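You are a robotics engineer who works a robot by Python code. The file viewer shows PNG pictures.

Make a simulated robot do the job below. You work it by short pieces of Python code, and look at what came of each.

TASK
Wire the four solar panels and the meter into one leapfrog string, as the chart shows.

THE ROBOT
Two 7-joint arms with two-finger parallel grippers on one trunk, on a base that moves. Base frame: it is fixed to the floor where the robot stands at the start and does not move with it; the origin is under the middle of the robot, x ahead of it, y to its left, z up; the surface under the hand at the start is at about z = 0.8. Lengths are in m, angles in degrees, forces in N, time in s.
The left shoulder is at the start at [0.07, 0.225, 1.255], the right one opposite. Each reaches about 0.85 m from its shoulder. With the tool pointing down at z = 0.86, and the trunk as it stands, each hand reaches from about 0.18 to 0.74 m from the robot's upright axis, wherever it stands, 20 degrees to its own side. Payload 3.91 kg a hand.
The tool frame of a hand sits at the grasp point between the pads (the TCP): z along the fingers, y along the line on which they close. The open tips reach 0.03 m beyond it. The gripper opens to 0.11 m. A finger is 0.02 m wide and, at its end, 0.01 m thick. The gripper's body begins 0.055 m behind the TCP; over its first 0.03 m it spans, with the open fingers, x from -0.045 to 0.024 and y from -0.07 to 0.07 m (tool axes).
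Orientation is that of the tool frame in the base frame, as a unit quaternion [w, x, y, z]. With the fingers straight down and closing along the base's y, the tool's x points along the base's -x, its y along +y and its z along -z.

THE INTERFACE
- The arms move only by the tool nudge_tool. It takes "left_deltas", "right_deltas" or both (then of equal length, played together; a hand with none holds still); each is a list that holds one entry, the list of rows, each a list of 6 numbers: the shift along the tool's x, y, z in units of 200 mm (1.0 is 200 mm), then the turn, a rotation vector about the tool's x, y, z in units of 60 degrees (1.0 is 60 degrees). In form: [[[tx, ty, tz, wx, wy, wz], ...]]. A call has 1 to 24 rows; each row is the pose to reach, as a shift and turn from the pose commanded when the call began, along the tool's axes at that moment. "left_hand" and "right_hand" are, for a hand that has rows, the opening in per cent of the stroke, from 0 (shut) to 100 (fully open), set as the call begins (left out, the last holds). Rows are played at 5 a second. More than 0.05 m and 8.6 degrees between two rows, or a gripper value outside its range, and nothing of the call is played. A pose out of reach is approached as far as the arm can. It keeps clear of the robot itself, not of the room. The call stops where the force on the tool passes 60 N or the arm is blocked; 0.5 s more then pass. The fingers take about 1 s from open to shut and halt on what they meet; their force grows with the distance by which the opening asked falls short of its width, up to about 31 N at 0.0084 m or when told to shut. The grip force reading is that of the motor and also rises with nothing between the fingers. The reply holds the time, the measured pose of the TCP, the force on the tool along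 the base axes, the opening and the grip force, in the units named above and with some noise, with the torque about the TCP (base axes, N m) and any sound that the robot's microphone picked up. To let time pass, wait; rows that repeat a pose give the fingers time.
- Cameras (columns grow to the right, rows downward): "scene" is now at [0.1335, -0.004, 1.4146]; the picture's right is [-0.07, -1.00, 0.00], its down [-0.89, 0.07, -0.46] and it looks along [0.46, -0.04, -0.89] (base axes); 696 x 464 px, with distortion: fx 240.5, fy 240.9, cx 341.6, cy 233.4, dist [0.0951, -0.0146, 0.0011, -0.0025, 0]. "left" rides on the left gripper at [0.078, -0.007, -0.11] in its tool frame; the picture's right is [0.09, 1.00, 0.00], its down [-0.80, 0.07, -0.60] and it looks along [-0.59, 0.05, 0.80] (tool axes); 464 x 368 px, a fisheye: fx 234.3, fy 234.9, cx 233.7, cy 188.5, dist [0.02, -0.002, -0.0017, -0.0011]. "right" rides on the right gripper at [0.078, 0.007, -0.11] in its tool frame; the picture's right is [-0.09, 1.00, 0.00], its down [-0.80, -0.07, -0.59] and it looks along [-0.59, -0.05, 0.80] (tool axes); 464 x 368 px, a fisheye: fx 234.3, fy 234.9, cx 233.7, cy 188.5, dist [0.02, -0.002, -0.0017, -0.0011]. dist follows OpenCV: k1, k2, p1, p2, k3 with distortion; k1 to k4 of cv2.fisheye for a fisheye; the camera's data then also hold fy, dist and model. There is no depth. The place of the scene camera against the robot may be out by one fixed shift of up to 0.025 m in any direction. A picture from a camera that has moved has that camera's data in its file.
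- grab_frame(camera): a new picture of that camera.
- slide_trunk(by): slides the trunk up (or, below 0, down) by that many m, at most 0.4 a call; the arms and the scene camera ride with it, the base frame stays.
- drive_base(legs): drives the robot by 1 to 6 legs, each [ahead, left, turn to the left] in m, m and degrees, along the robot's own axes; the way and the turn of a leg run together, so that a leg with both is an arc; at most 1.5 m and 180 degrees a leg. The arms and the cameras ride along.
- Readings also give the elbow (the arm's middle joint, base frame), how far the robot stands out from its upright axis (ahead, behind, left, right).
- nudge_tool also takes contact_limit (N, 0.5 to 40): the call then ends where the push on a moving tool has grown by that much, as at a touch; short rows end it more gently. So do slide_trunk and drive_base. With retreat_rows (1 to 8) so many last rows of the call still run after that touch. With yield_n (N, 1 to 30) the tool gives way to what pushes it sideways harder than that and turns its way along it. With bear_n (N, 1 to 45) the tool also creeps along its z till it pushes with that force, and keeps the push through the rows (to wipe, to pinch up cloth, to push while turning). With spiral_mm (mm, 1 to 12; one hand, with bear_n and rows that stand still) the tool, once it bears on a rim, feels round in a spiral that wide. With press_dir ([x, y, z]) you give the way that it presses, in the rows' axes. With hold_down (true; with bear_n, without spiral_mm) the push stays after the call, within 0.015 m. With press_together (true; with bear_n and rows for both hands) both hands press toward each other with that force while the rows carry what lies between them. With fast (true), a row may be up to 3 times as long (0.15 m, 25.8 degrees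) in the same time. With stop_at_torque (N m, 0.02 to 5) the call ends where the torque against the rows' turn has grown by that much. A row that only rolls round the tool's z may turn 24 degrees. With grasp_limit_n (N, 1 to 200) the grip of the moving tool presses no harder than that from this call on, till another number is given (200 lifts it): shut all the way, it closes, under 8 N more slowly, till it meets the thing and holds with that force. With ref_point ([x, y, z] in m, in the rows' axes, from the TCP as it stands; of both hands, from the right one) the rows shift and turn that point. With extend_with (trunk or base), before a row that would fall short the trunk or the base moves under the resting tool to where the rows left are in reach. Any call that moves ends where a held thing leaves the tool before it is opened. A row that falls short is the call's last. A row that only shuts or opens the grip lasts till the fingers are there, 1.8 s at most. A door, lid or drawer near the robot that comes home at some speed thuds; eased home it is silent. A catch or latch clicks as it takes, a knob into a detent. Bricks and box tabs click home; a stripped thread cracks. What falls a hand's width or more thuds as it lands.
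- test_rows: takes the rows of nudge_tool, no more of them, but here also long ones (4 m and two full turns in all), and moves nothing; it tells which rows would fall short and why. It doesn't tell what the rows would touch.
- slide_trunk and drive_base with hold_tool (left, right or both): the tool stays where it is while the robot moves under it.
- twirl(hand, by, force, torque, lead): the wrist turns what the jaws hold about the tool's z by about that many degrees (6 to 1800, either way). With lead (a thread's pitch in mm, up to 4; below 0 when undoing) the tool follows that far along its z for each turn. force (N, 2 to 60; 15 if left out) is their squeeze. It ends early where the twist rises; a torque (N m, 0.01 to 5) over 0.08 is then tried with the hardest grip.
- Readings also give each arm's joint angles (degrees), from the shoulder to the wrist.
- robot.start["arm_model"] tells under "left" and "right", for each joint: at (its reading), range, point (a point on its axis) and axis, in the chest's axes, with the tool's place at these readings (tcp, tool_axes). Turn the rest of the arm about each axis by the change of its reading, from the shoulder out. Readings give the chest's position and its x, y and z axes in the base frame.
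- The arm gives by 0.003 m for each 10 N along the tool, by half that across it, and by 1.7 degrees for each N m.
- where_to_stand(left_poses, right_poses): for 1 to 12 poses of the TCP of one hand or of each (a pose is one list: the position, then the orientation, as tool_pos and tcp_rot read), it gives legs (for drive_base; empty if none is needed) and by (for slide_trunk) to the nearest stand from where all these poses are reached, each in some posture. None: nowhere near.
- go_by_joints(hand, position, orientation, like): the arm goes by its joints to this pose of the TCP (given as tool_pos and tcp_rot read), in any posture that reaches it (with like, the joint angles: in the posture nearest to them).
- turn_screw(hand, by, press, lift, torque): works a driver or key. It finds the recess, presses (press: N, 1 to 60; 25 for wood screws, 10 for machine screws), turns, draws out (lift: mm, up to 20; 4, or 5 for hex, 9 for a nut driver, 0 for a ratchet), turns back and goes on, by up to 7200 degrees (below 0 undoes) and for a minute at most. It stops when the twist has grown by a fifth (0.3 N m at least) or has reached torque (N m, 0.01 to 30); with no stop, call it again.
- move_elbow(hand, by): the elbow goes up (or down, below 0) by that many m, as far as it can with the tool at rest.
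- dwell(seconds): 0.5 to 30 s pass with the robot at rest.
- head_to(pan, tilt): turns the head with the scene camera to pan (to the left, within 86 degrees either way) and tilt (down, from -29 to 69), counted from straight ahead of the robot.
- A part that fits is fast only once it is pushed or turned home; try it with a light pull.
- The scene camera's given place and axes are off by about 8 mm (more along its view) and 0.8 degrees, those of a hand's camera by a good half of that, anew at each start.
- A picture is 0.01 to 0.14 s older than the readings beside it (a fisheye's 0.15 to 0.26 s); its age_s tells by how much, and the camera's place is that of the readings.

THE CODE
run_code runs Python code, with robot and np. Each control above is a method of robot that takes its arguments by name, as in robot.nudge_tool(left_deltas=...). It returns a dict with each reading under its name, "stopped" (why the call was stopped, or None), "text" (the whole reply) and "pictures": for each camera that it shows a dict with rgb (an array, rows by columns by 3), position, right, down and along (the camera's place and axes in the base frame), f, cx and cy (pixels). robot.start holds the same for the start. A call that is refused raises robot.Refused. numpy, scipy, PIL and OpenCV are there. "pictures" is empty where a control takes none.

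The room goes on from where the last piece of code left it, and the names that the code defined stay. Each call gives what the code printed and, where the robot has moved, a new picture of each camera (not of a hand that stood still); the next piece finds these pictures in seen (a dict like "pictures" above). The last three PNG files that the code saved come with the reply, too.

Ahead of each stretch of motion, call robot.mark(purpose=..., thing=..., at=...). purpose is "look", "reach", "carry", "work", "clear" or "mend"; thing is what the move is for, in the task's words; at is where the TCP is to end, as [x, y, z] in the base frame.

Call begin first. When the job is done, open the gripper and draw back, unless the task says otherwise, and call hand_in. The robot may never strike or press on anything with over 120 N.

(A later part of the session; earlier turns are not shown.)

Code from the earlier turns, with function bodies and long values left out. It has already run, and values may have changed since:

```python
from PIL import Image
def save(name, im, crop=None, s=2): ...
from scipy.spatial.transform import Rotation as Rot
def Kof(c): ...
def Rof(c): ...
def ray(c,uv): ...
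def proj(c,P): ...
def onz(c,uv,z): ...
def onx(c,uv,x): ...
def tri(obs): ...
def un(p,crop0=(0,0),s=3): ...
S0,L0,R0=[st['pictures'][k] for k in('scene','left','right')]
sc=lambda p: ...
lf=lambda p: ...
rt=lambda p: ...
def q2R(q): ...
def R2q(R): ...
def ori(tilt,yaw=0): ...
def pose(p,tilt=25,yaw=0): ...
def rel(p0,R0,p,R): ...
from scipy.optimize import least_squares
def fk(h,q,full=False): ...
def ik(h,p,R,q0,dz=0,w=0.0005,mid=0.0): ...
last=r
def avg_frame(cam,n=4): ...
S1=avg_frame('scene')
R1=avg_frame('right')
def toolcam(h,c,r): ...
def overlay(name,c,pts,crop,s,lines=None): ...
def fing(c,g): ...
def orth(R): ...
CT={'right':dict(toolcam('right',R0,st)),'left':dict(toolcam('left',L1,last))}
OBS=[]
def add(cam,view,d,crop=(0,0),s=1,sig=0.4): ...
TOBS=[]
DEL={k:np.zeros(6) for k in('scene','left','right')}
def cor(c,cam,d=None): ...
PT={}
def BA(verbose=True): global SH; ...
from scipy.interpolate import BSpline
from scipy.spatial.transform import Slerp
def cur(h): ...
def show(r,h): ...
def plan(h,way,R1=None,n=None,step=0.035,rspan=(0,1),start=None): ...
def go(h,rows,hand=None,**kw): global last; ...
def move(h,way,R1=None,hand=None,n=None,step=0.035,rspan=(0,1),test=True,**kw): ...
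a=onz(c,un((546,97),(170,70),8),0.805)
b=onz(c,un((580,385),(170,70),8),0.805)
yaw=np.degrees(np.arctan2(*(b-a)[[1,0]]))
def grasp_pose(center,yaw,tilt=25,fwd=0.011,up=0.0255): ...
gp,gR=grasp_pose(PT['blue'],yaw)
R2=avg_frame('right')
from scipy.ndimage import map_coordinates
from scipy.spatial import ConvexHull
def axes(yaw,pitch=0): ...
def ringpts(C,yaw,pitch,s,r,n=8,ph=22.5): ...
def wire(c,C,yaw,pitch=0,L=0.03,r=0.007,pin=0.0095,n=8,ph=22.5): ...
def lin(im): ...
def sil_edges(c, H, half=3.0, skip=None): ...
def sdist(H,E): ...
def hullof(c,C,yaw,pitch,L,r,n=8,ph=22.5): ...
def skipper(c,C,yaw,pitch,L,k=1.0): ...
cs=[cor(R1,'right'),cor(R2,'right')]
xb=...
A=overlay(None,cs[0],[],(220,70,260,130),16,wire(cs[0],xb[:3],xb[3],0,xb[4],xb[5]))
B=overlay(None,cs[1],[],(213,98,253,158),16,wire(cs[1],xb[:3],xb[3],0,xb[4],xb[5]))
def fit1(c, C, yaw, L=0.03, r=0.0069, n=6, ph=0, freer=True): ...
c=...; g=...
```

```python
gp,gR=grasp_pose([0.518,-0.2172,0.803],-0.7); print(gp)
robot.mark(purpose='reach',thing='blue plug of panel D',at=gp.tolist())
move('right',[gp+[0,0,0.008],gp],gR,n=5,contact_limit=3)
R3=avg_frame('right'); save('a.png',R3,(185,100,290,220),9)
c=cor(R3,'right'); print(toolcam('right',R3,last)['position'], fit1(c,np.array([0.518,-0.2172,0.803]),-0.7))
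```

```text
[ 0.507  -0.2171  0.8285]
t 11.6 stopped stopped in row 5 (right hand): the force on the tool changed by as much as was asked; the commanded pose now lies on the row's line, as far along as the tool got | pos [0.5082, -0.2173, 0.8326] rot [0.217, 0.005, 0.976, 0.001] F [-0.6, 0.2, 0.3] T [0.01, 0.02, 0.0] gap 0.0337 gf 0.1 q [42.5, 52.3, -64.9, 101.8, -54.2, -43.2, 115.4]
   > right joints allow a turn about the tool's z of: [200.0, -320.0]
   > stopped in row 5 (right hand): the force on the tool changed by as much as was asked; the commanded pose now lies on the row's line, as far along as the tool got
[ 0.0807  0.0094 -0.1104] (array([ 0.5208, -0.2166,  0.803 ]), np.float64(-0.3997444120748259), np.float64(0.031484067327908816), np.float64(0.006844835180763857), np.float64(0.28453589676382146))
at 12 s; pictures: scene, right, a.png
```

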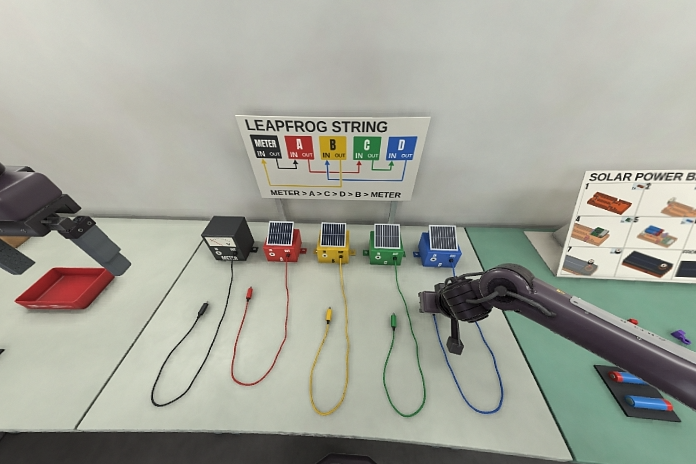

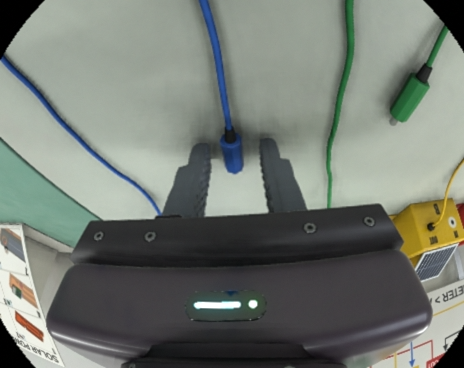

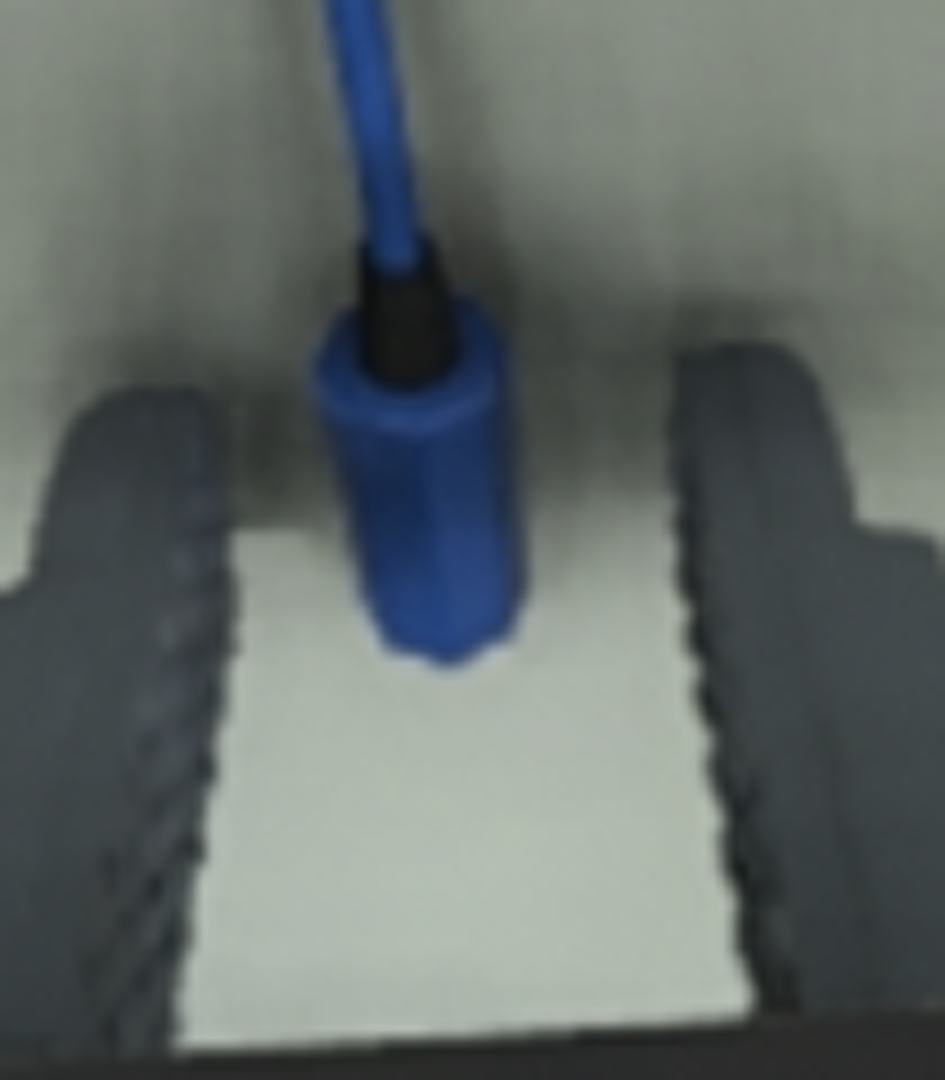

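```python
print(last['pictures']['right']['position'],last['pictures']['right']['along'],R3['position'],R3['along'],seen['right']['position'])
print(toolcam('right',last['pictures']['right'],last)['position'],toolcam('right',last['pictures']['right'],last)['along'])
g=robot.grab_frame(camera='right')['pictures']['right']; print(g['position'],g['along'])
def toolof(h,c):
    R=orth(Rof(c))@orth(Rof(CT[h])).T; return c['position']-R@CT[h]['position'],R
for v in(R0,R1,R2,last['pictures']['right'],R3,g):
    p,R=toolof('right',v); print(p,np.round(R2q(R),4))
print(last['chest position'],last['chest axes'])
for z in(0.803,0.806,0.807):
    print(z,[fit1(cor(v,'right'),onz(cor(v,'right'),proj(cor(v,'right'),p)[0],z),-0.7)[0] for v,p in((R1,[0.5179,-0.2173,0.804]),(R2,[0.5173,-0.2171,0.804]),(R3,[0.5208,-0.2166,0.803]))])
```

```text
Traceback (most recent call last):
  File "code15", line 2, in <module>
    print(last['pictures']['right']['position'],last['pictures']['right']['along'],R3['position'],R3['along'],seen['right']['position'])
          ~~~~~~~~~~~~~~~~^^^^^^^^^
KeyError: 'right'
at 12 s; pictures: none, as the robot has not moved
```

```python
print(last['pictures'].keys(), R3['position'],R3['along'],seen['right']['position'])
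g=robot.grab_frame(camera='right')['pictures']['right']; print(g['position'],g['along'])
def toolof(h,c):
    R=orth(Rof(c))@orth(Rof(CT[h])).T; return c['position']-R@CT[h]['position'],R
for v in(R0,R1,R2,R3,g):
    p,R=toolof('right',v); print(p,np.round(R2q(R),4))
print(last['chest position'],last['chest axes'])
for z in(0.803,0.806,0.807):
    print(z,[fit1(cor(v,'right'),onz(cor(v,'right'),proj(cor(v,'right'),p)[0],z),-0.7)[0] for v,p in((R1,[0.5179,-0.2173,0.804]),(R2,[0.5173,-0.2171,0.804]),(R3,[0.5208,-0.2166,0.803]))])
```

```text
dict_keys([]) [ 0.3884 -0.2071  0.8984] [ 0.8757 -0.0592 -0.4791] [ 0.3884 -0.2071  0.8984]
[ 0.3884 -0.2071  0.8984] [ 0.8757 -0.0592 -0.4791]
[ 0.3062 -0.002   1.2097] [0. 0. 1. 0.]
[ 0.4743 -0.2225  0.9189] [ 0.2174  0.017   0.9759 -0.0029]
[ 0.5002 -0.2166  0.8553] [ 0.2132  0.0052  0.977  -0.002 ]
[ 0.5058 -0.215   0.8318] [0.2165 0.0056 0.9763 0.0013]
[ 0.5058 -0.215   0.8318] [0.2165 0.0056 0.9763 0.0013]
[0.0042, 0.0008, 1.2543] [[1.0, 0.0, -0.0034], [0.0, 1.0, -0.0002], [0.0034, 0.0002, 1.0]]
0.803 [array([ 0.5188, -0.2173,  0.803 ]), array([ 0.5183, -0.2172,  0.803 ]), array([ 0.5208, -0.2166,  0.803 ])]
0.806 [array([ 0.5162, -0.2172,  0.806 ]), array([ 0.5151, -0.217 ,  0.806 ]), array([ 0.5168, -0.2163,  0.806 ])]
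0.807 [array([ 0.5153, -0.2172,  0.807 ]), array([ 0.514 , -0.2169,  0.807 ]), array([ 0.5154, -0.2162,  0.807 ])]
at 12 s; pictures: none, as the robot has not moved
```

```python
p,R=cur('right')
robot.mark(purpose='reach',thing='blue plug of panel D',at=(p+[0,-0.0005,0.0003]).tolist())
row=rel(p,R,p+[0,-0.0005,0.0003],R)
go('right',[row]*5,hand=0)
R4=avg_frame('right'); save('a.png',R4,(185,100,290,220),9); print(toolof('right',R4)[0])
```

```text
t 13.4 stopped None | pos [0.5071, -0.2191, 0.8329] rot [0.215, 0.005, 0.976, 0.002] F [-0.8, 0.4, -0.5] T [0.04, -0.01, 0.01] gap 0.0126 gf 31.2 q [42.6, 52.3, -64.8, 101.5, -54.3, -43.0, 115.2]
   > left_mean force: [-0.18, 0.02, -0.17]
   > right_mean force: [0.31, -0.39, 0.3]
   > right joints allow a turn about the tool's z of: [200.0, -320.0]
[ 0.5071 -0.2165  0.8315]
at 13 s; pictures: scene, right, a.png
```

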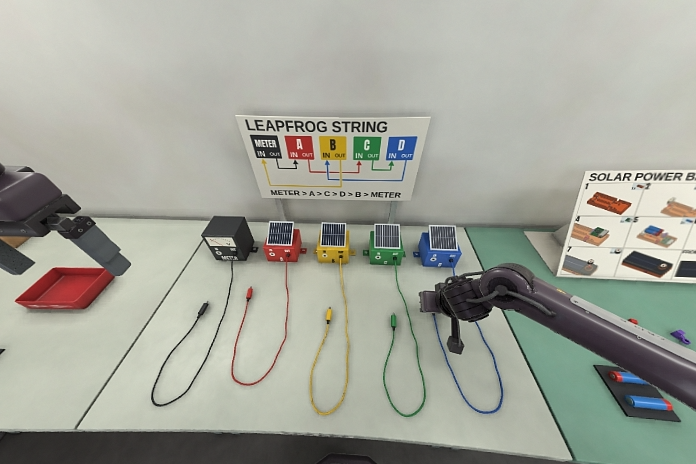

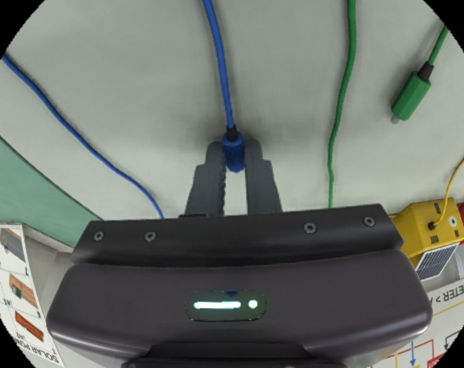

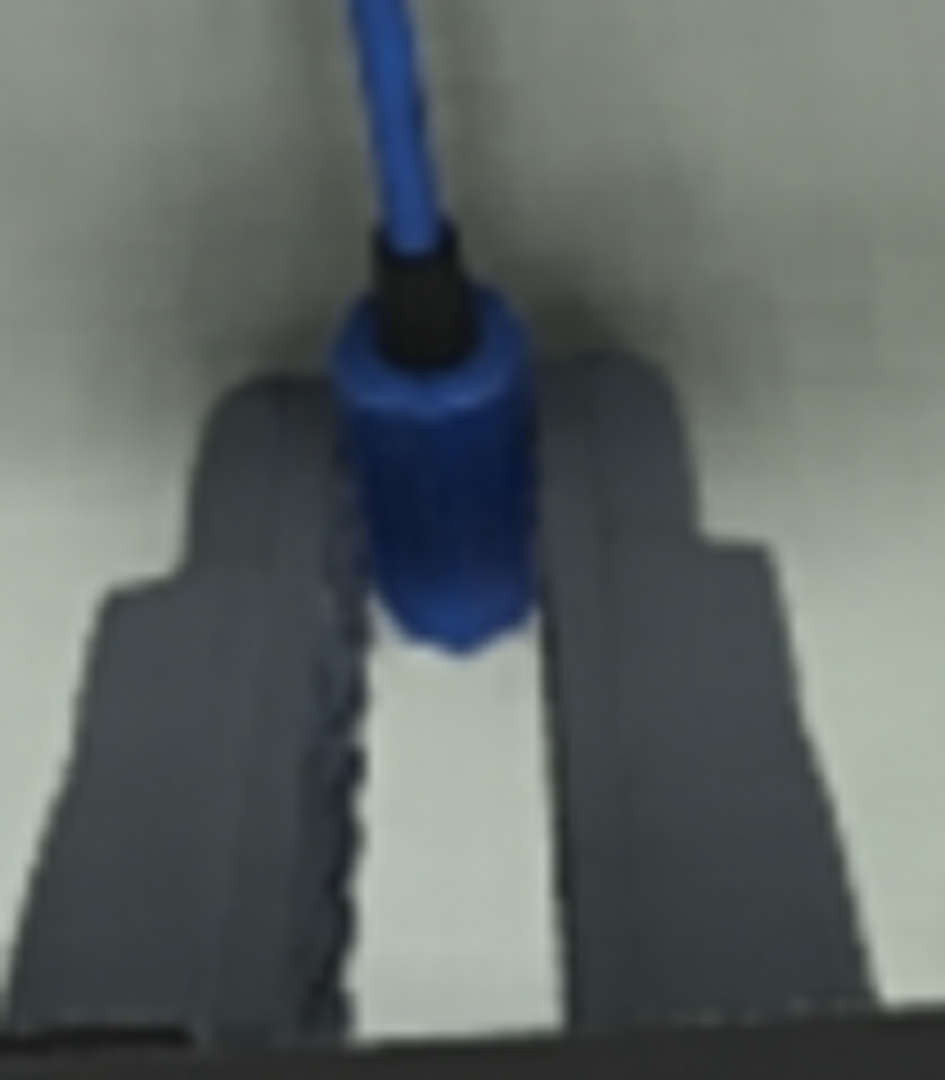

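```python
PLUGS=['black','red','yellow','green','blue']; SOCK=['M_in','A_in','B_in','C_in','D_in']
def BA(verbose=True):
    names=sorted({o[2] for o in OBS}); names=[n for n in names if sum(o[2]==n for o in OBS)>=2]
    views=[]; 
    for o in OBS:
        if not any(o[1] is v for _,v in views): views.append((o[0],o[1]))
    P0=np.array([PT[n] if n in PT else tri([(o[1],o[3]) for o in OBS if o[2]==n])[0] for n in names])
    cams=['scene','left','right']
    x0=np.r_[np.concatenate([DEL[c] for c in cams]),[0.01,0.03,0.022,-0.048,0.055,0.03],np.zeros(3),np.zeros(6*len(views)),P0.ravel()]
    grp=[[(names.index(o[2]),o[3],o[4]) for o in OBS if o[1] is v and o[2] in names] for _,v in views]
    nv=len(views); ip=[i for i,n in enumerate(names) if n.rstrip('2') in PLUGS]; isk=[names.index(n) for n in SOCK]
    def f(x,det=False):
        D={c:x[6*i:6*i+6] for i,c in enumerate(cams)}; hw,tz,xs,zs,y0,y1=x[18:24]; sh=x[24:27]; V=x[27:27+6*nv].reshape(-1,6); P=x[27+6*nv:].reshape(-1,3); r=[]; dd=[]
        for (cam,v),g,dv in zip(views,grp,V):
            if not g: continue
            c=cor(v,cam,D[cam]+dv)
            if cam=='scene': c['position']=c['position']+sh
            e=proj(c,P[[a[0] for a in g]])-np.array([a[1] for a in g]); r.append((e/np.array([a[2] for a in g])[:,None]).ravel()); dd.append((cam,(dv[:3]*1000).round(1),{names[a[0]]:ee.round(1).tolist() for a,ee in zip(g,e) if np.abs(ee).max()>0.6}))
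        C={h:cor(CT[h],h,D[h]) for h in CT}
        for h,k,a,uv,sg in TOBS:
            p=[a[0]*hw,a[1]*a[2]/2,tz] if k=='tip' else [xs,a[1]*(y0,y1)[a[0]],zs]
            e=proj(C[h],p)[0]-uv; r.append(e/sg)
        r+= [D['scene'][:3]/0.008,D['scene'][3:]/0.012,sh/0.012,[(hw-0.01)/0.0005,(tz-0.03)/0.001,(xs-0.022)/0.003,(zs+0.06)/0.006]]
        for h in('left','right'): r+=[D[h][:3]/0.004,D[h][3:]/0.007]
        r+=[(V[:,:3]/0.001).ravel(),(V[:,3:]/0.001).ravel(),(P[ip,2]-0.8063)/0.0007,(P[isk,2]-P[isk,2].mean())/0.0005,(P[isk,0]-P[isk,0].mean())/0.001]
        return dd if det else np.concatenate(r)
    s=least_squares(f,x0,x_scale=1e-3,loss='soft_l1',f_scale=2.0); x=s.x
    for i,c in enumerate(cams): DEL[c]=x[6*i:6*i+6].copy()
    global SH; SH=x[24:27]
    cov=np.linalg.inv(s.jac.T@s.jac); sd=np.sqrt(np.diag(cov))
    for n,p,q in zip(names,x[27+6*nv:].reshape(-1,3),sd[27+6*nv:].reshape(-1,3)):
        PT[n]=p.copy()
        if verbose and not(len(n)==3 and n.isupper()): print(n,p,(q*1000).round(1))
    if verbose:
        for i,c in enumerate(cams): print(c,(DEL[c][:3]*1000).round(1),np.degrees(DEL[c][3:]).round(2),(sd[6*i:6*i+3]*1000).round(1))
        print('shape',x[18:24],'sh',SH,'cost',s.cost,len(s.fun)-len(x))
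        for d in f(x,True): print(d)
c=cor(R3,'right'); OBS.append(('right',R3,'blue',proj(c,[0.5168,-0.2163,0.806])[0],0.4))
o=fit1(c,np.array([0.468,-0.108,0.806]),-6); print(o); OBS.append(('right',R3,'green',proj(c,o[0])[0],0.4))
BA()
PIN=0.0095
pre=PT['B_in']+[-0.025-0.015-0.0095,0,0.0258]; print(pre)
rows=plan('right',[[0.52,-0.217,0.97],[0.59,-0.17,1.02],[0.595,0.05,0.98],pre+[-0.01,0,0.03],pre],ori(25,0),n=24)
print(robot.test_rows(right_deltas=[rows])['text'])
print((np.linalg.norm(np.diff(np.array(rows)[:,:3],axis=0),axis=1)*0.2).round(3))
```

```text
(array([ 0.4697, -0.1082,  0.806 ]), np.float64(-6.056541869996276), np.float64(0.02920066387908039), np.float64(0.0071509207785902945), np.float64(0.2544545446834137))
A_in [0.658  0.2643 0.8387] [1.4 1.2 1.1]
A_out [0.6552 0.213  0.8398] [2.1 1.1 2.2]
B_in [0.6583 0.0945 0.8389] [1.4 1.1 1. ]
B_out [0.6562 0.0429 0.8391] [1.5 1.1 1.1]
C_in [ 0.658  -0.074   0.8386] [1.4 1.  1.1]
C_out [ 0.6558 -0.1265  0.839 ] [1.5 0.8 1.1]
D_in [ 0.6578 -0.2436  0.8386] [1.4 1.  1. ]
D_out [ 0.6548 -0.295   0.8391] [1.9 1.2 1.4]
M_in [0.6583 0.4339 0.8389] [1.5 1.4 1.1]
black [0.4855 0.4135 0.8062] [1.3 1.2 0.7]
blue [ 0.5163 -0.2166  0.8064] [1.1 0.6 0.6]
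green [ 0.4697 -0.1081  0.8058] [0.8 0.7 0.6]
red [0.5359 0.3047 0.8063] [1.4 1.1 0.7]
yellow [0.4783 0.0665 0.8062] [1.2 0.9 0.7]
scene [-0.9 -0.3 -2.2] [ 0.06 -0.83  0.61] [6.5 4.9 4.7]
left [-0.8  4.5 -6.2] [-0.1  -0.01  0.07] [0.3 0.7 0.7]
right [-0.2  3.7  2.4] [-0.25 -0.09 -0.18] [0.3 0.7 0.7]
shape [ 0.0093  0.0294  0.023  -0.0636  0.0446  0.0244] sh [ 0.0077 -0.004  -0.0112] cost 30.335993984146498 146
('scene', array([ 0. ,  0.4, -0. ]), {})
('scene', array([-0. , -0.4,  0. ]), {})
('left', array([-0.5, -0.1, -0.7]), {})
('right', array([-0.2,  0.4, -0. ]), {})
('right', array([0.7, 0. , 0.4]), {})
('right', array([ 0.5,  1. , -1.2]), {})
('right', array([-0.3, -0.5,  0.5]), {})
[0.6088 0.0945 0.8647]
every row is in reach
[0.013 0.016 0.019 0.022 0.024 0.026 0.027 0.029 0.03  0.03  0.031 0.031 0.031 0.03  0.029 0.028 0.026 0.024 0.022 0.019 0.016 0.012 0.009]
at 13 s; pictures: scene
```

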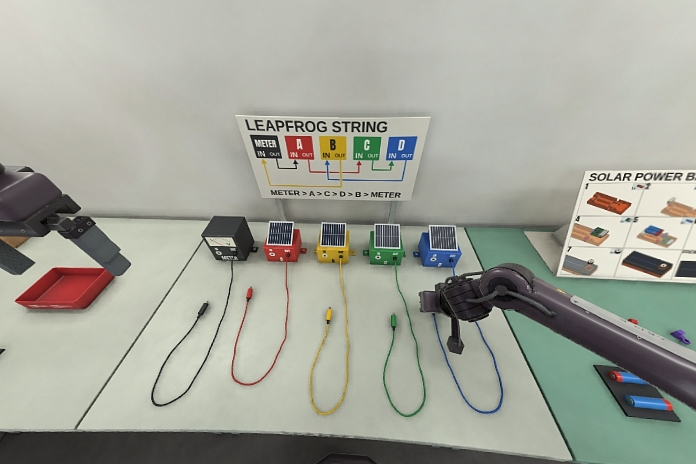

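```python
robot.mark(purpose='carry',thing="blue plug of panel D to panel B's IN socket",at=pre.tolist())
go('right',rows)
R5=avg_frame('right'); save('a.png',R5,(185,100,290,220),9); print(toolof('right',R5)[0], proj(cor(R5,'right'),PT['B_in']))
S2=avg_frame('scene'); save('b.png',S2,(140,200,520,430),4)
```

```text
t 18.8 stopped None | pos [0.6098, 0.0961, 0.8633] rot [0.218, 0.001, 0.976, 0.0] F [-1.3, -0.2, -0.1] T [-0.04, -0.06, -0.04] gap 0.0126 gf 31.5 q [77.5, -11.8, -101.3, 44.0, -60.3, -23.3, 143.5]
   > right joints allow a turn about the tool's z of: [120.0, -120.0]
[0.6078 0.0975 0.8639] [[234.4956 182.716 ]]
at 19 s; pictures: scene, right, a.png, b.png
```

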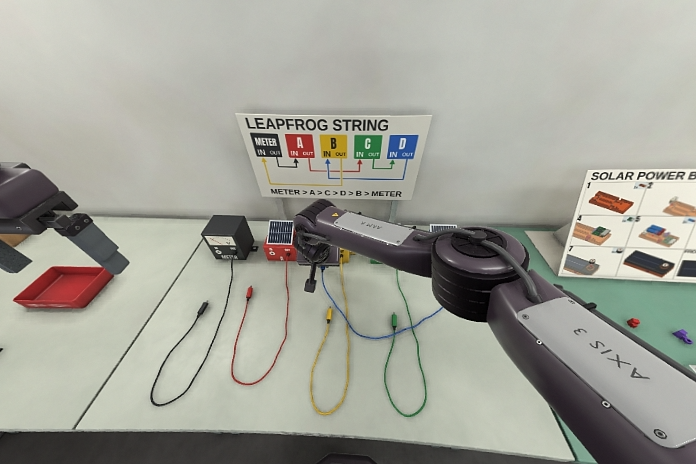

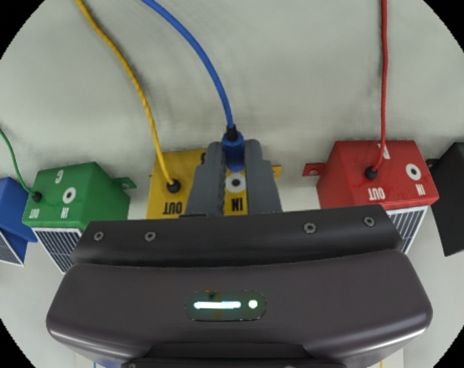

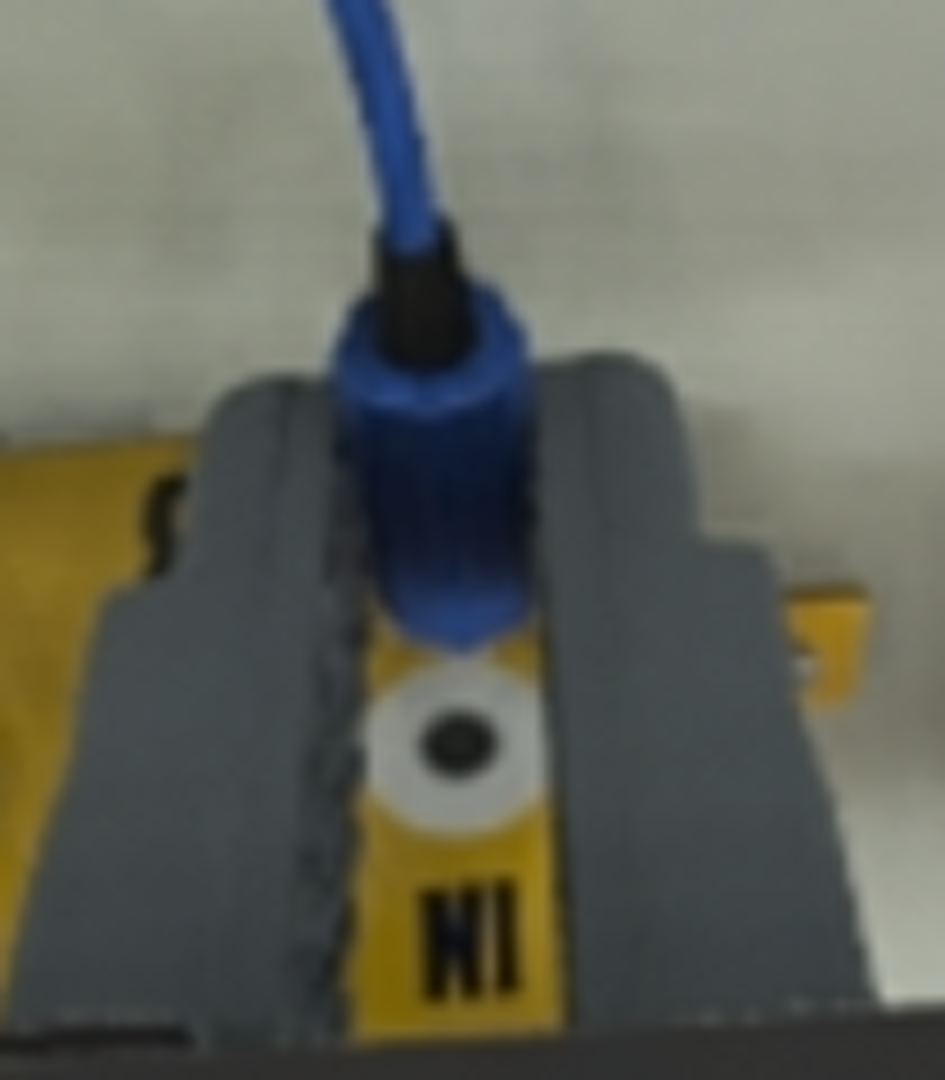

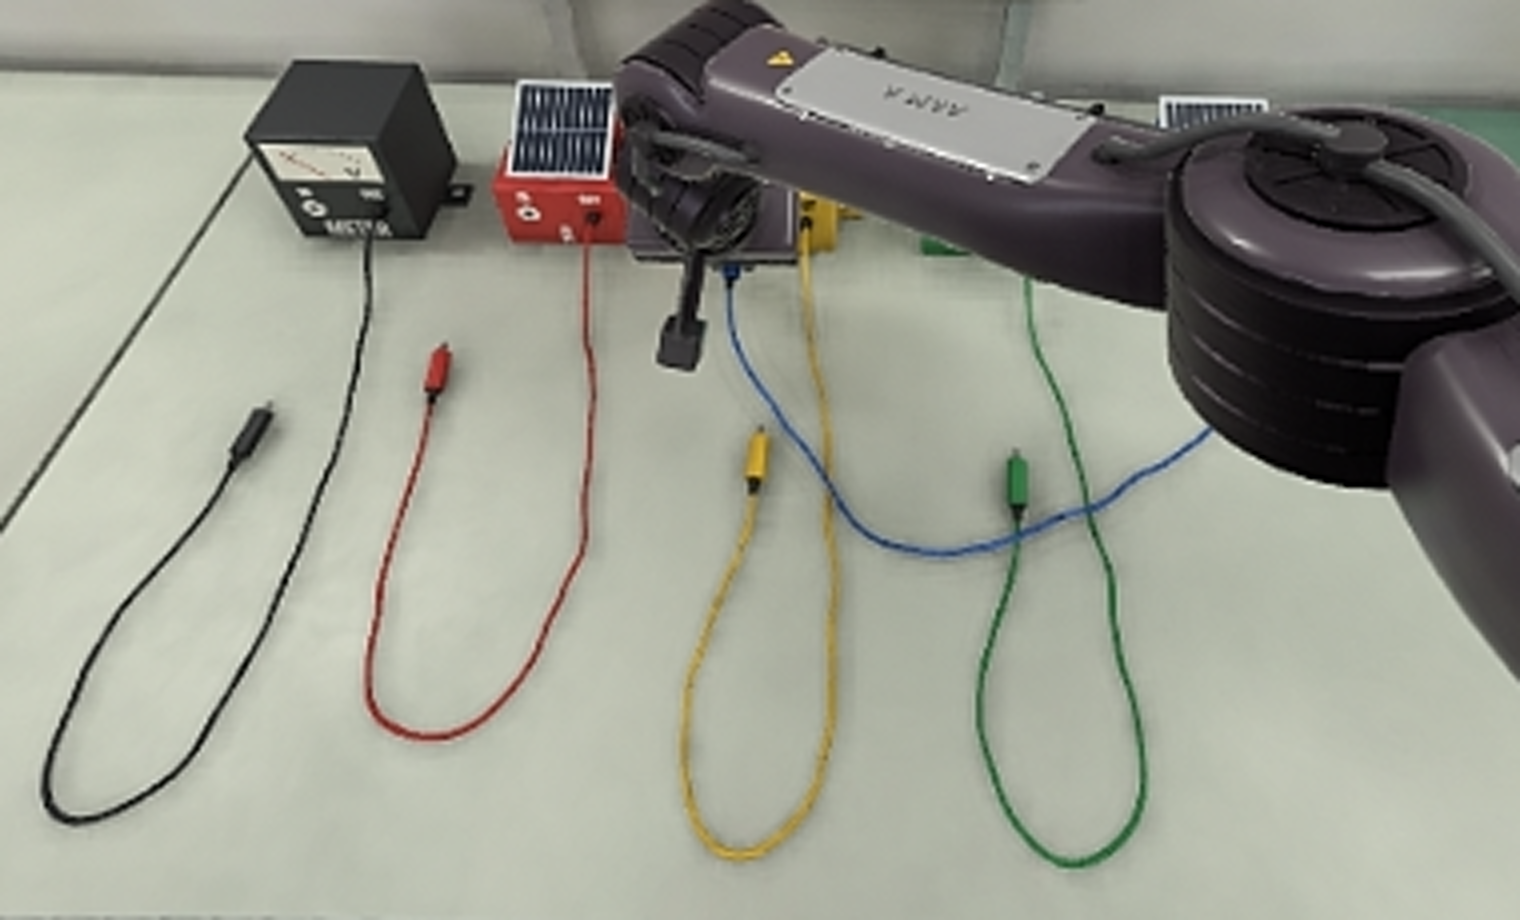

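```python
def hole(c,uv,rad=6.5):
    g=lin(c['rgb']).mean(2); uv=np.array(uv,float)
    for it in range(4):
        yy,xx=np.mgrid[-rad:rad+.1:.25,-rad:rad+.1:.25]; m=np.hypot(xx,yy/0.9)<rad
        v=map_coordinates(g,[uv[1]+yy,uv[0]+xx],order=1); hi=np.percentile(v[m],85); lo=v[m].min()
        w=np.clip((hi*0.7+lo*0.3-v)/(hi-lo),0,0.5)*m; uv=uv+[(w*xx).sum()/w.sum(),(w*yy).sum()/w.sum()]
    return uv
uvh=hole(R5,un((458,743),(185,100),9)); print(uvh)
mix=dict(R4); mix['rgb']=R5['rgb']; c4=cor(mix,'right')
o=fit1(c4,np.array([0.5165,-0.2165,0.8063]),-0.5); print(o)
p4,Rr4=toolof('right',R4); print('plug centre in tool',Rr4.T@(o[0]-p4),'base offs',o[0]-p4)
o2=fit1(cor(R4,'right'),np.array([0.5165,-0.2165,0.8063]),-0.5); print(o2)
overlay('a.png',c4,[],(210,115,260,200),14,wire(c4,o[0],o[1],0,o[2],o[3],n=6,ph=0))
c5=cor(R5,'right'); p5,Rr5=toolof('right',R5)
C5=p5+Rr5@Rr4.T@(o[0]-p4); print('plug centre now',C5)
for x in(0.656,0.658,0.660): print('hole',onx(c5,uvh,x))
save('b.png',R5,(0,130,200,270),7); save('c.png',R5,(290,120,464,270),7)
```

```text
[235.4684 182.2424]
(array([ 0.5165, -0.2168,  0.8063]), np.float64(-1.230166700449103), np.float64(0.029196767195959823), np.float64(0.006871148582618209), np.float64(0.507114760393571))
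plug centre in tool [ 0.002  -0.0004  0.0268] base offs [ 0.0095 -0.0003 -0.0252]
(array([ 0.5166, -0.2166,  0.8063]), np.float64(-0.9864126930902124), np.float64(0.030693838974730825), np.float64(0.006561887528715687), np.float64(0.4592959915526894))
plug centre now [0.6174 0.0971 0.8388]
hole [0.656  0.0954 0.8398]
hole [0.658  0.0953 0.8387]
hole [0.66   0.0952 0.8375]
at 19 s; pictures: a.png, b.png, c.png
```

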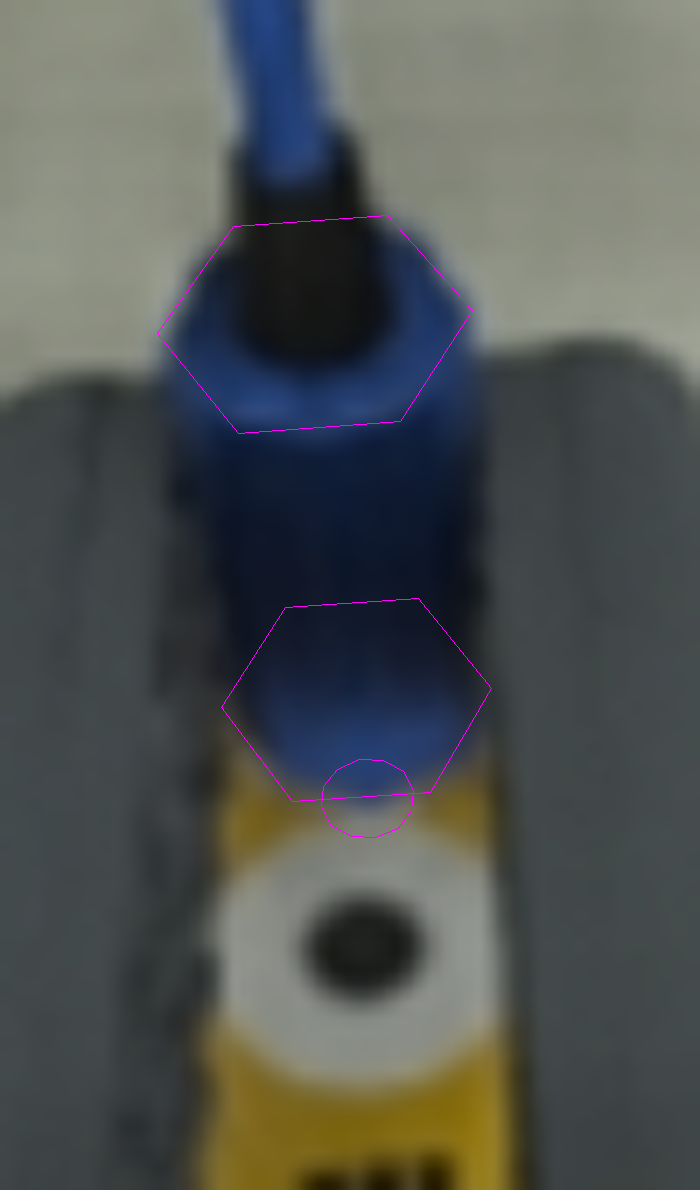

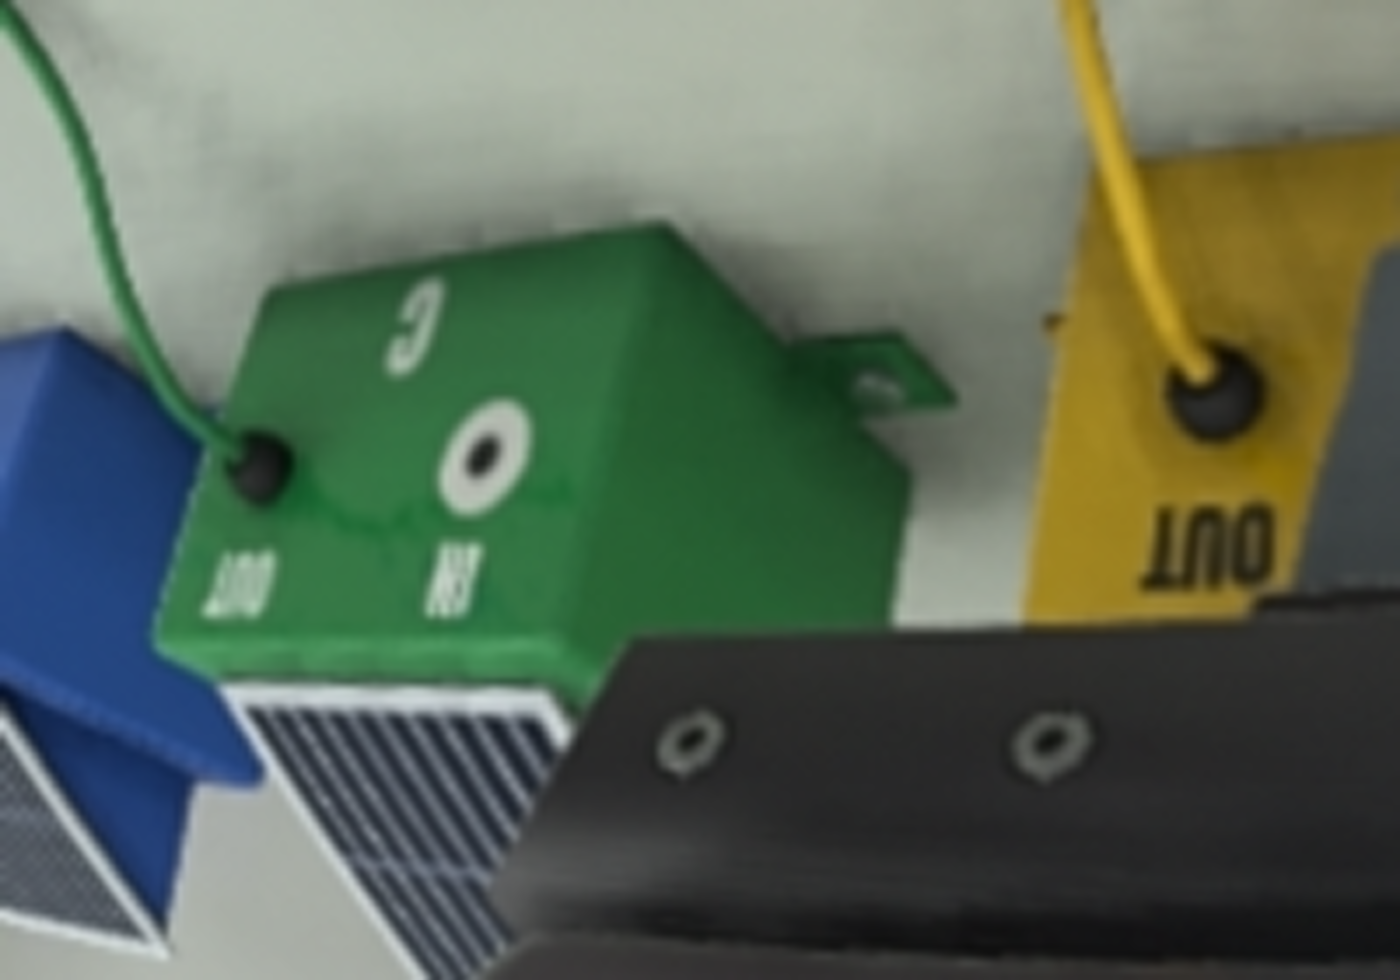

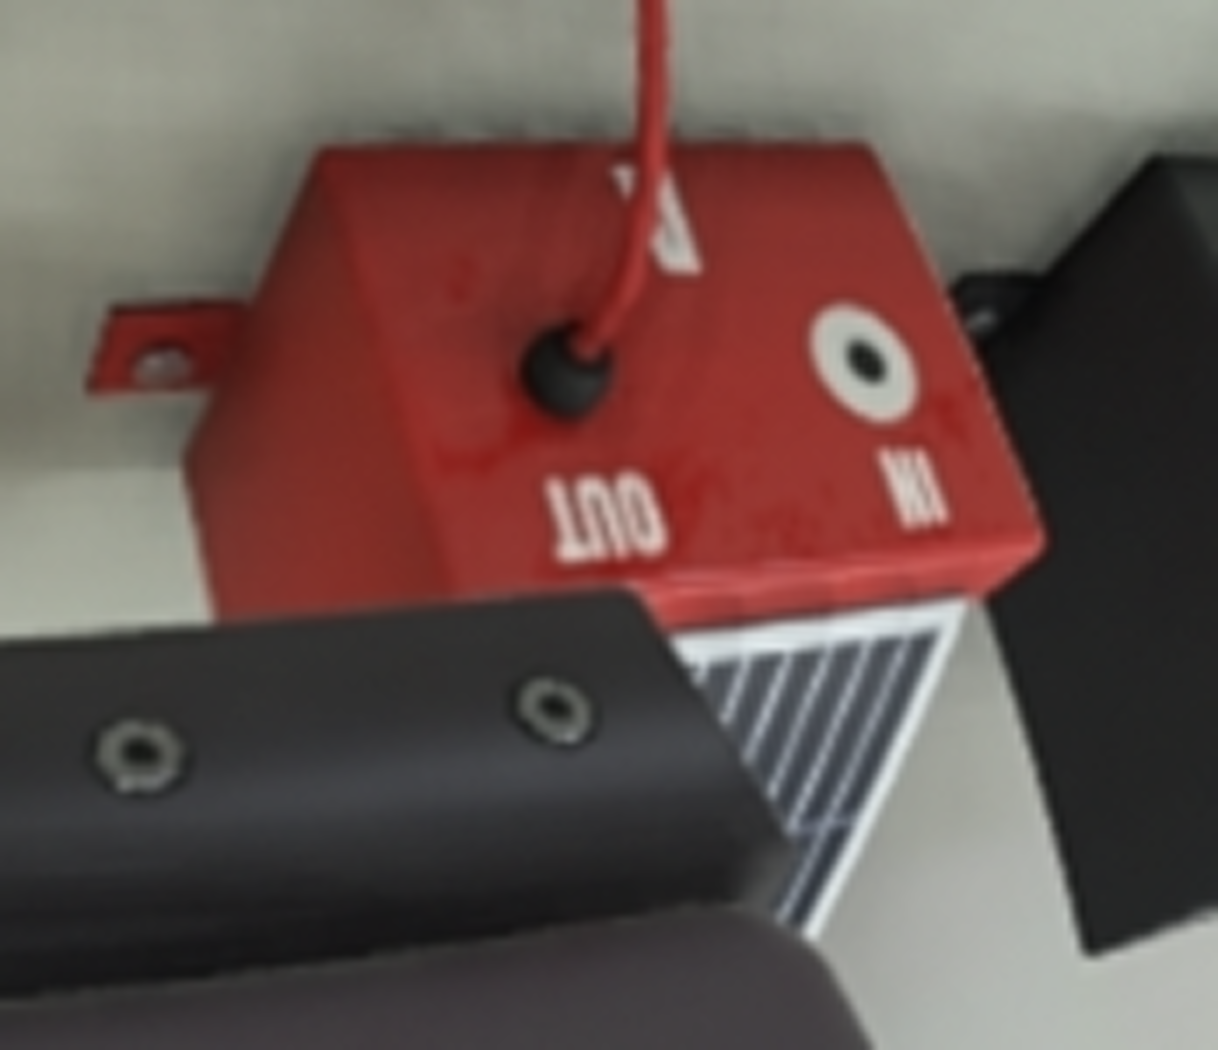

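```python
uC=hole(R5,un((485,457),(0,130),7),4); uA=hole(R5,un((864,362),(290,120),7),4); print(uC,uA)
OBS.extend([('right',R5,'B_in',uvh,0.2),('right',R5,'C_in',uC,0.2),('right',R5,'A_in',uA,0.2)])
BA()
def locate(c,obs):
    # shift of the known sockets as this view sees them (camera-based frame)
    s=least_squares(lambda t:np.r_[np.concatenate([(proj(c,PT[k]+t)[0]-uv)/0.25 for k,uv in obs.items()]),t/0.0015],np.zeros(3),x_scale=1e-3)
    return s.x,s.fun[:-3]*0.25
c5=cor(R5,'right'); t,e=locate(c5,dict(A_in=uA,B_in=uvh,C_in=uC)); print(t,e); H=onx(c5,uvh,PT['B_in'][0]+t[0]); print('hole',H)
c4=cor(mix,'right'); o=fit1(c4,np.array([0.5165,-0.2165,0.8063]),-0.5); Ct=Rr4.T@(o[0]-p4); C5=p5+Rr5@Ct; print(Ct,C5, 'delta',H-C5)
```

```text
[ 68.5698 194.6908] [413.2342 171.2178]
A_in [0.6581 0.2646 0.8389] [1.1 1.  0.9]
A_out [0.6551 0.2132 0.8398] [2.  1.  2.2]
B_in [0.6582 0.0949 0.8387] [1.1 0.7 0.9]
B_out [0.6562 0.0432 0.839 ] [1.4 1.  1. ]
C_in [ 0.658  -0.0738  0.8386] [1.1 1.  0.9]
C_out [ 0.6559 -0.1263  0.8389] [1.4 0.8 1.1]
D_in [ 0.6578 -0.2434  0.8386] [1.2 0.9 0.9]
D_out [ 0.6548 -0.2948  0.8391] [1.8 1.1 1.4]
M_in [0.6582 0.4342 0.8389] [1.2 1.3 1. ]
black [0.4854 0.4137 0.8062] [1.2 1.2 0.7]
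blue [ 0.5163 -0.2165  0.8064] [1.  0.6 0.6]
green [ 0.4697 -0.108   0.8058] [0.8 0.7 0.6]
red [0.5358 0.305  0.8063] [1.2 1.1 0.7]
yellow [0.4783 0.0667 0.8062] [1.  0.9 0.7]
scene [-0.9 -0.2 -2.2] [ 0.08 -0.84  0.6 ] [6.5 4.9 4.7]
left [-0.8  4.6 -6.2] [-0.09  0.    0.07] [0.3 0.6 0.7]
right [-0.3  3.8  2.4] [-0.24 -0.07 -0.21] [0.3 0.6 0.7]
shape [ 0.0093  0.0294  0.023  -0.0636  0.0447  0.0244] sh [ 0.0075 -0.0039 -0.0113] cost 30.908977439378695 152
('scene', array([ 0. ,  0.4, -0. ]), {})
('scene', array([-0. , -0.4,  0. ]), {})
('left', array([-0.4, -0.1, -0.8]), {})
('right', array([-0.2,  0.4, -0.1]), {})
('right', array([0.8, 0. , 0.4]), {})
('right', array([ 0.6,  1. , -1.2]), {})
('right', array([-0.2, -0.6,  0.5]), {})
('right', array([-0.4,  0.1,  0. ]), {})
[-0.      0.0004 -0.    ] [-0.0121 -0.0892  0.0002  0.0374 -0.0017  0.0504]
hole [0.6581 0.0953 0.8386]
[ 0.002  -0.0004  0.0268] [0.6175 0.0971 0.8388] delta [ 0.0407 -0.0018 -0.0002]
at 19 s; pictures: none, as the robot has not moved
```

```python
def shift_rows(h,ds):
    p,R=cur(h); return [rel(p,R,p+np.array(d,float),R) for d in ds]
p,R=cur('right'); pstart=p.copy()
robot.mark(purpose='work',thing="push the blue plug into panel B's IN socket",at=(p+[0.0257,-0.0017,-0.0002]).tolist())
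dy,dz=-0.0017,-0.0002
go('right',shift_rows('right',[[0.005,dy*0.7,dz],[0.010,dy,dz],[0.013,dy,dz],[0.0155,dy,dz],[0.018,dy,dz],[0.0205,dy,dz],[0.023,dy,dz],[0.025,dy,dz],[0.027,dy,dz]]),contact_limit=7)
R6=avg_frame('right'); print(cur('right')[0]-pstart, toolof('right',R6)[0]-p5); save('a.png',R6,(185,100,290,220),9)
```

```text
t 21.1 stopped stopped in row 9 (right hand): the force on the tool changed by as much as was asked; the commanded pose now lies on the row's line, as far along as the tool got | pos [0.6297, 0.0946, 0.8628] rot [0.216, 0.001, 0.976, -0.002] F [-0.2, 0.0, -1.3] T [0.0, 0.02, 0.02] gap 0.0126 gf 31.0 q [76.9, -15.7, -101.3, 34.1, -58.8, -20.2, 138.1]
   > right joints allow a turn about the tool's z of: [120.0, -100.0]
   > stopped in row 9 (right hand): the force on the tool changed by as much as was asked; the commanded pose now lies on the row's line, as far along as the tool got
[ 0.0199 -0.0015 -0.0005] [ 0.0224 -0.001   0.0003]
at 21 s; pictures: scene, right, a.png
```

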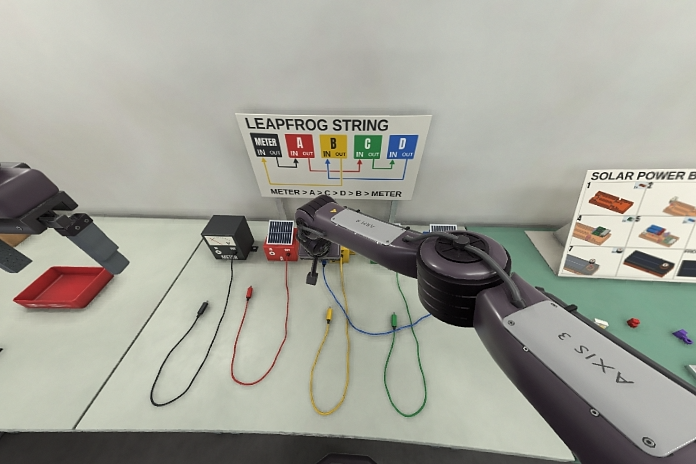

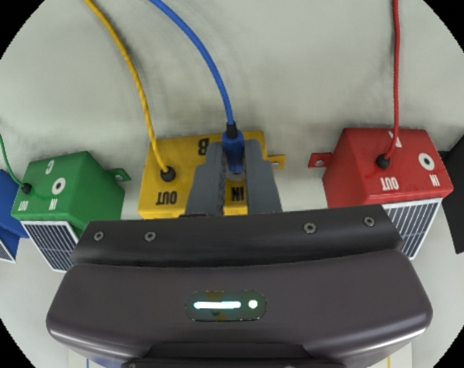

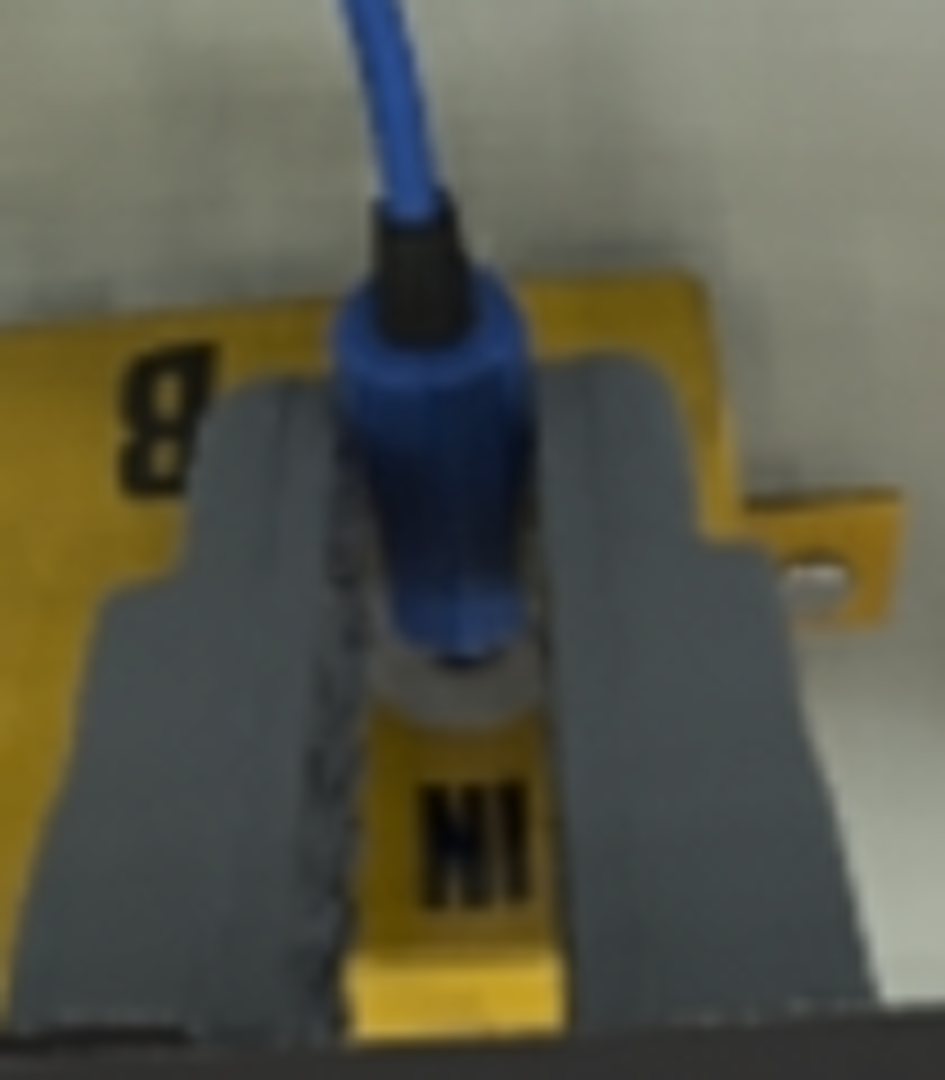

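```python
c6=cor(R6,'right'); p6,Rr6=toolof('right',R6)
uC6=hole(R6,proj(c6,PT['C_in'])[0],4); uA6=hole(R6,proj(c6,PT['A_in'])[0],4)
t6,e=locate(c6,dict(A_in=uA6,C_in=uC6)); print(t6,e,'true travel',(p6-t6)-(p5-t))
H6=H-t+t6; print('hole px',proj(c6,H6), 'plug centre if unshifted',p6+Rr6@Ct,H6)
def ringw(c,H): return [proj(c,ringpts(H,0,0,0,r,24)) for r in(0.003,0.009)]
A=overlay(None,c5,[],(215,118,255,198),14,ringw(c5,H)+wire(c5,C5,0,0,0.03,0.0068,n=8,ph=0)[:2])
B=overlay(None,c6,[],(215,118,255,198),14,ringw(c6,H6)+wire(c6,p6+Rr6@Ct,0,0,0.03,0.0068,n=8,ph=0)[:2])
Image.fromarray(np.hstack([A,B])).save('a.png')
def gam(c,g=0.6):
    d=dict(c); d['rgb']=(255*(np.asarray(c['rgb'])/255.)**g).astype(np.uint8); return d
Image.fromarray(np.hstack([overlay(None,gam(v),[],(218,118,252,192),14) for v in(R3,R5,R6)])).save('b.png')
ims=[]
for v,cr in((R2,(365,40,415,115)),(R3,(383,55,433,130))):
    c=cor(v,'right'); o=fit1(c,PT['green'],-6); ims.append(overlay(None,c,[],cr,14,wire(c,o[0],o[1],0,0.03,0.0069,n=6,ph=0)))
Image.fromarray(np.hstack(ims)).save('c.png')
```

```text
[0.0023 0.0015 0.001 ] [-0.0013  0.0311 -0.066  -0.0821] true travel [ 0.02   -0.002  -0.0007]
hole px [[236.3846 169.6241]] plug centre if unshifted [0.6397 0.096  0.8391] [0.6605 0.0963 0.8397]
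at 21 s; pictures: a.png, b.png, c.png
```

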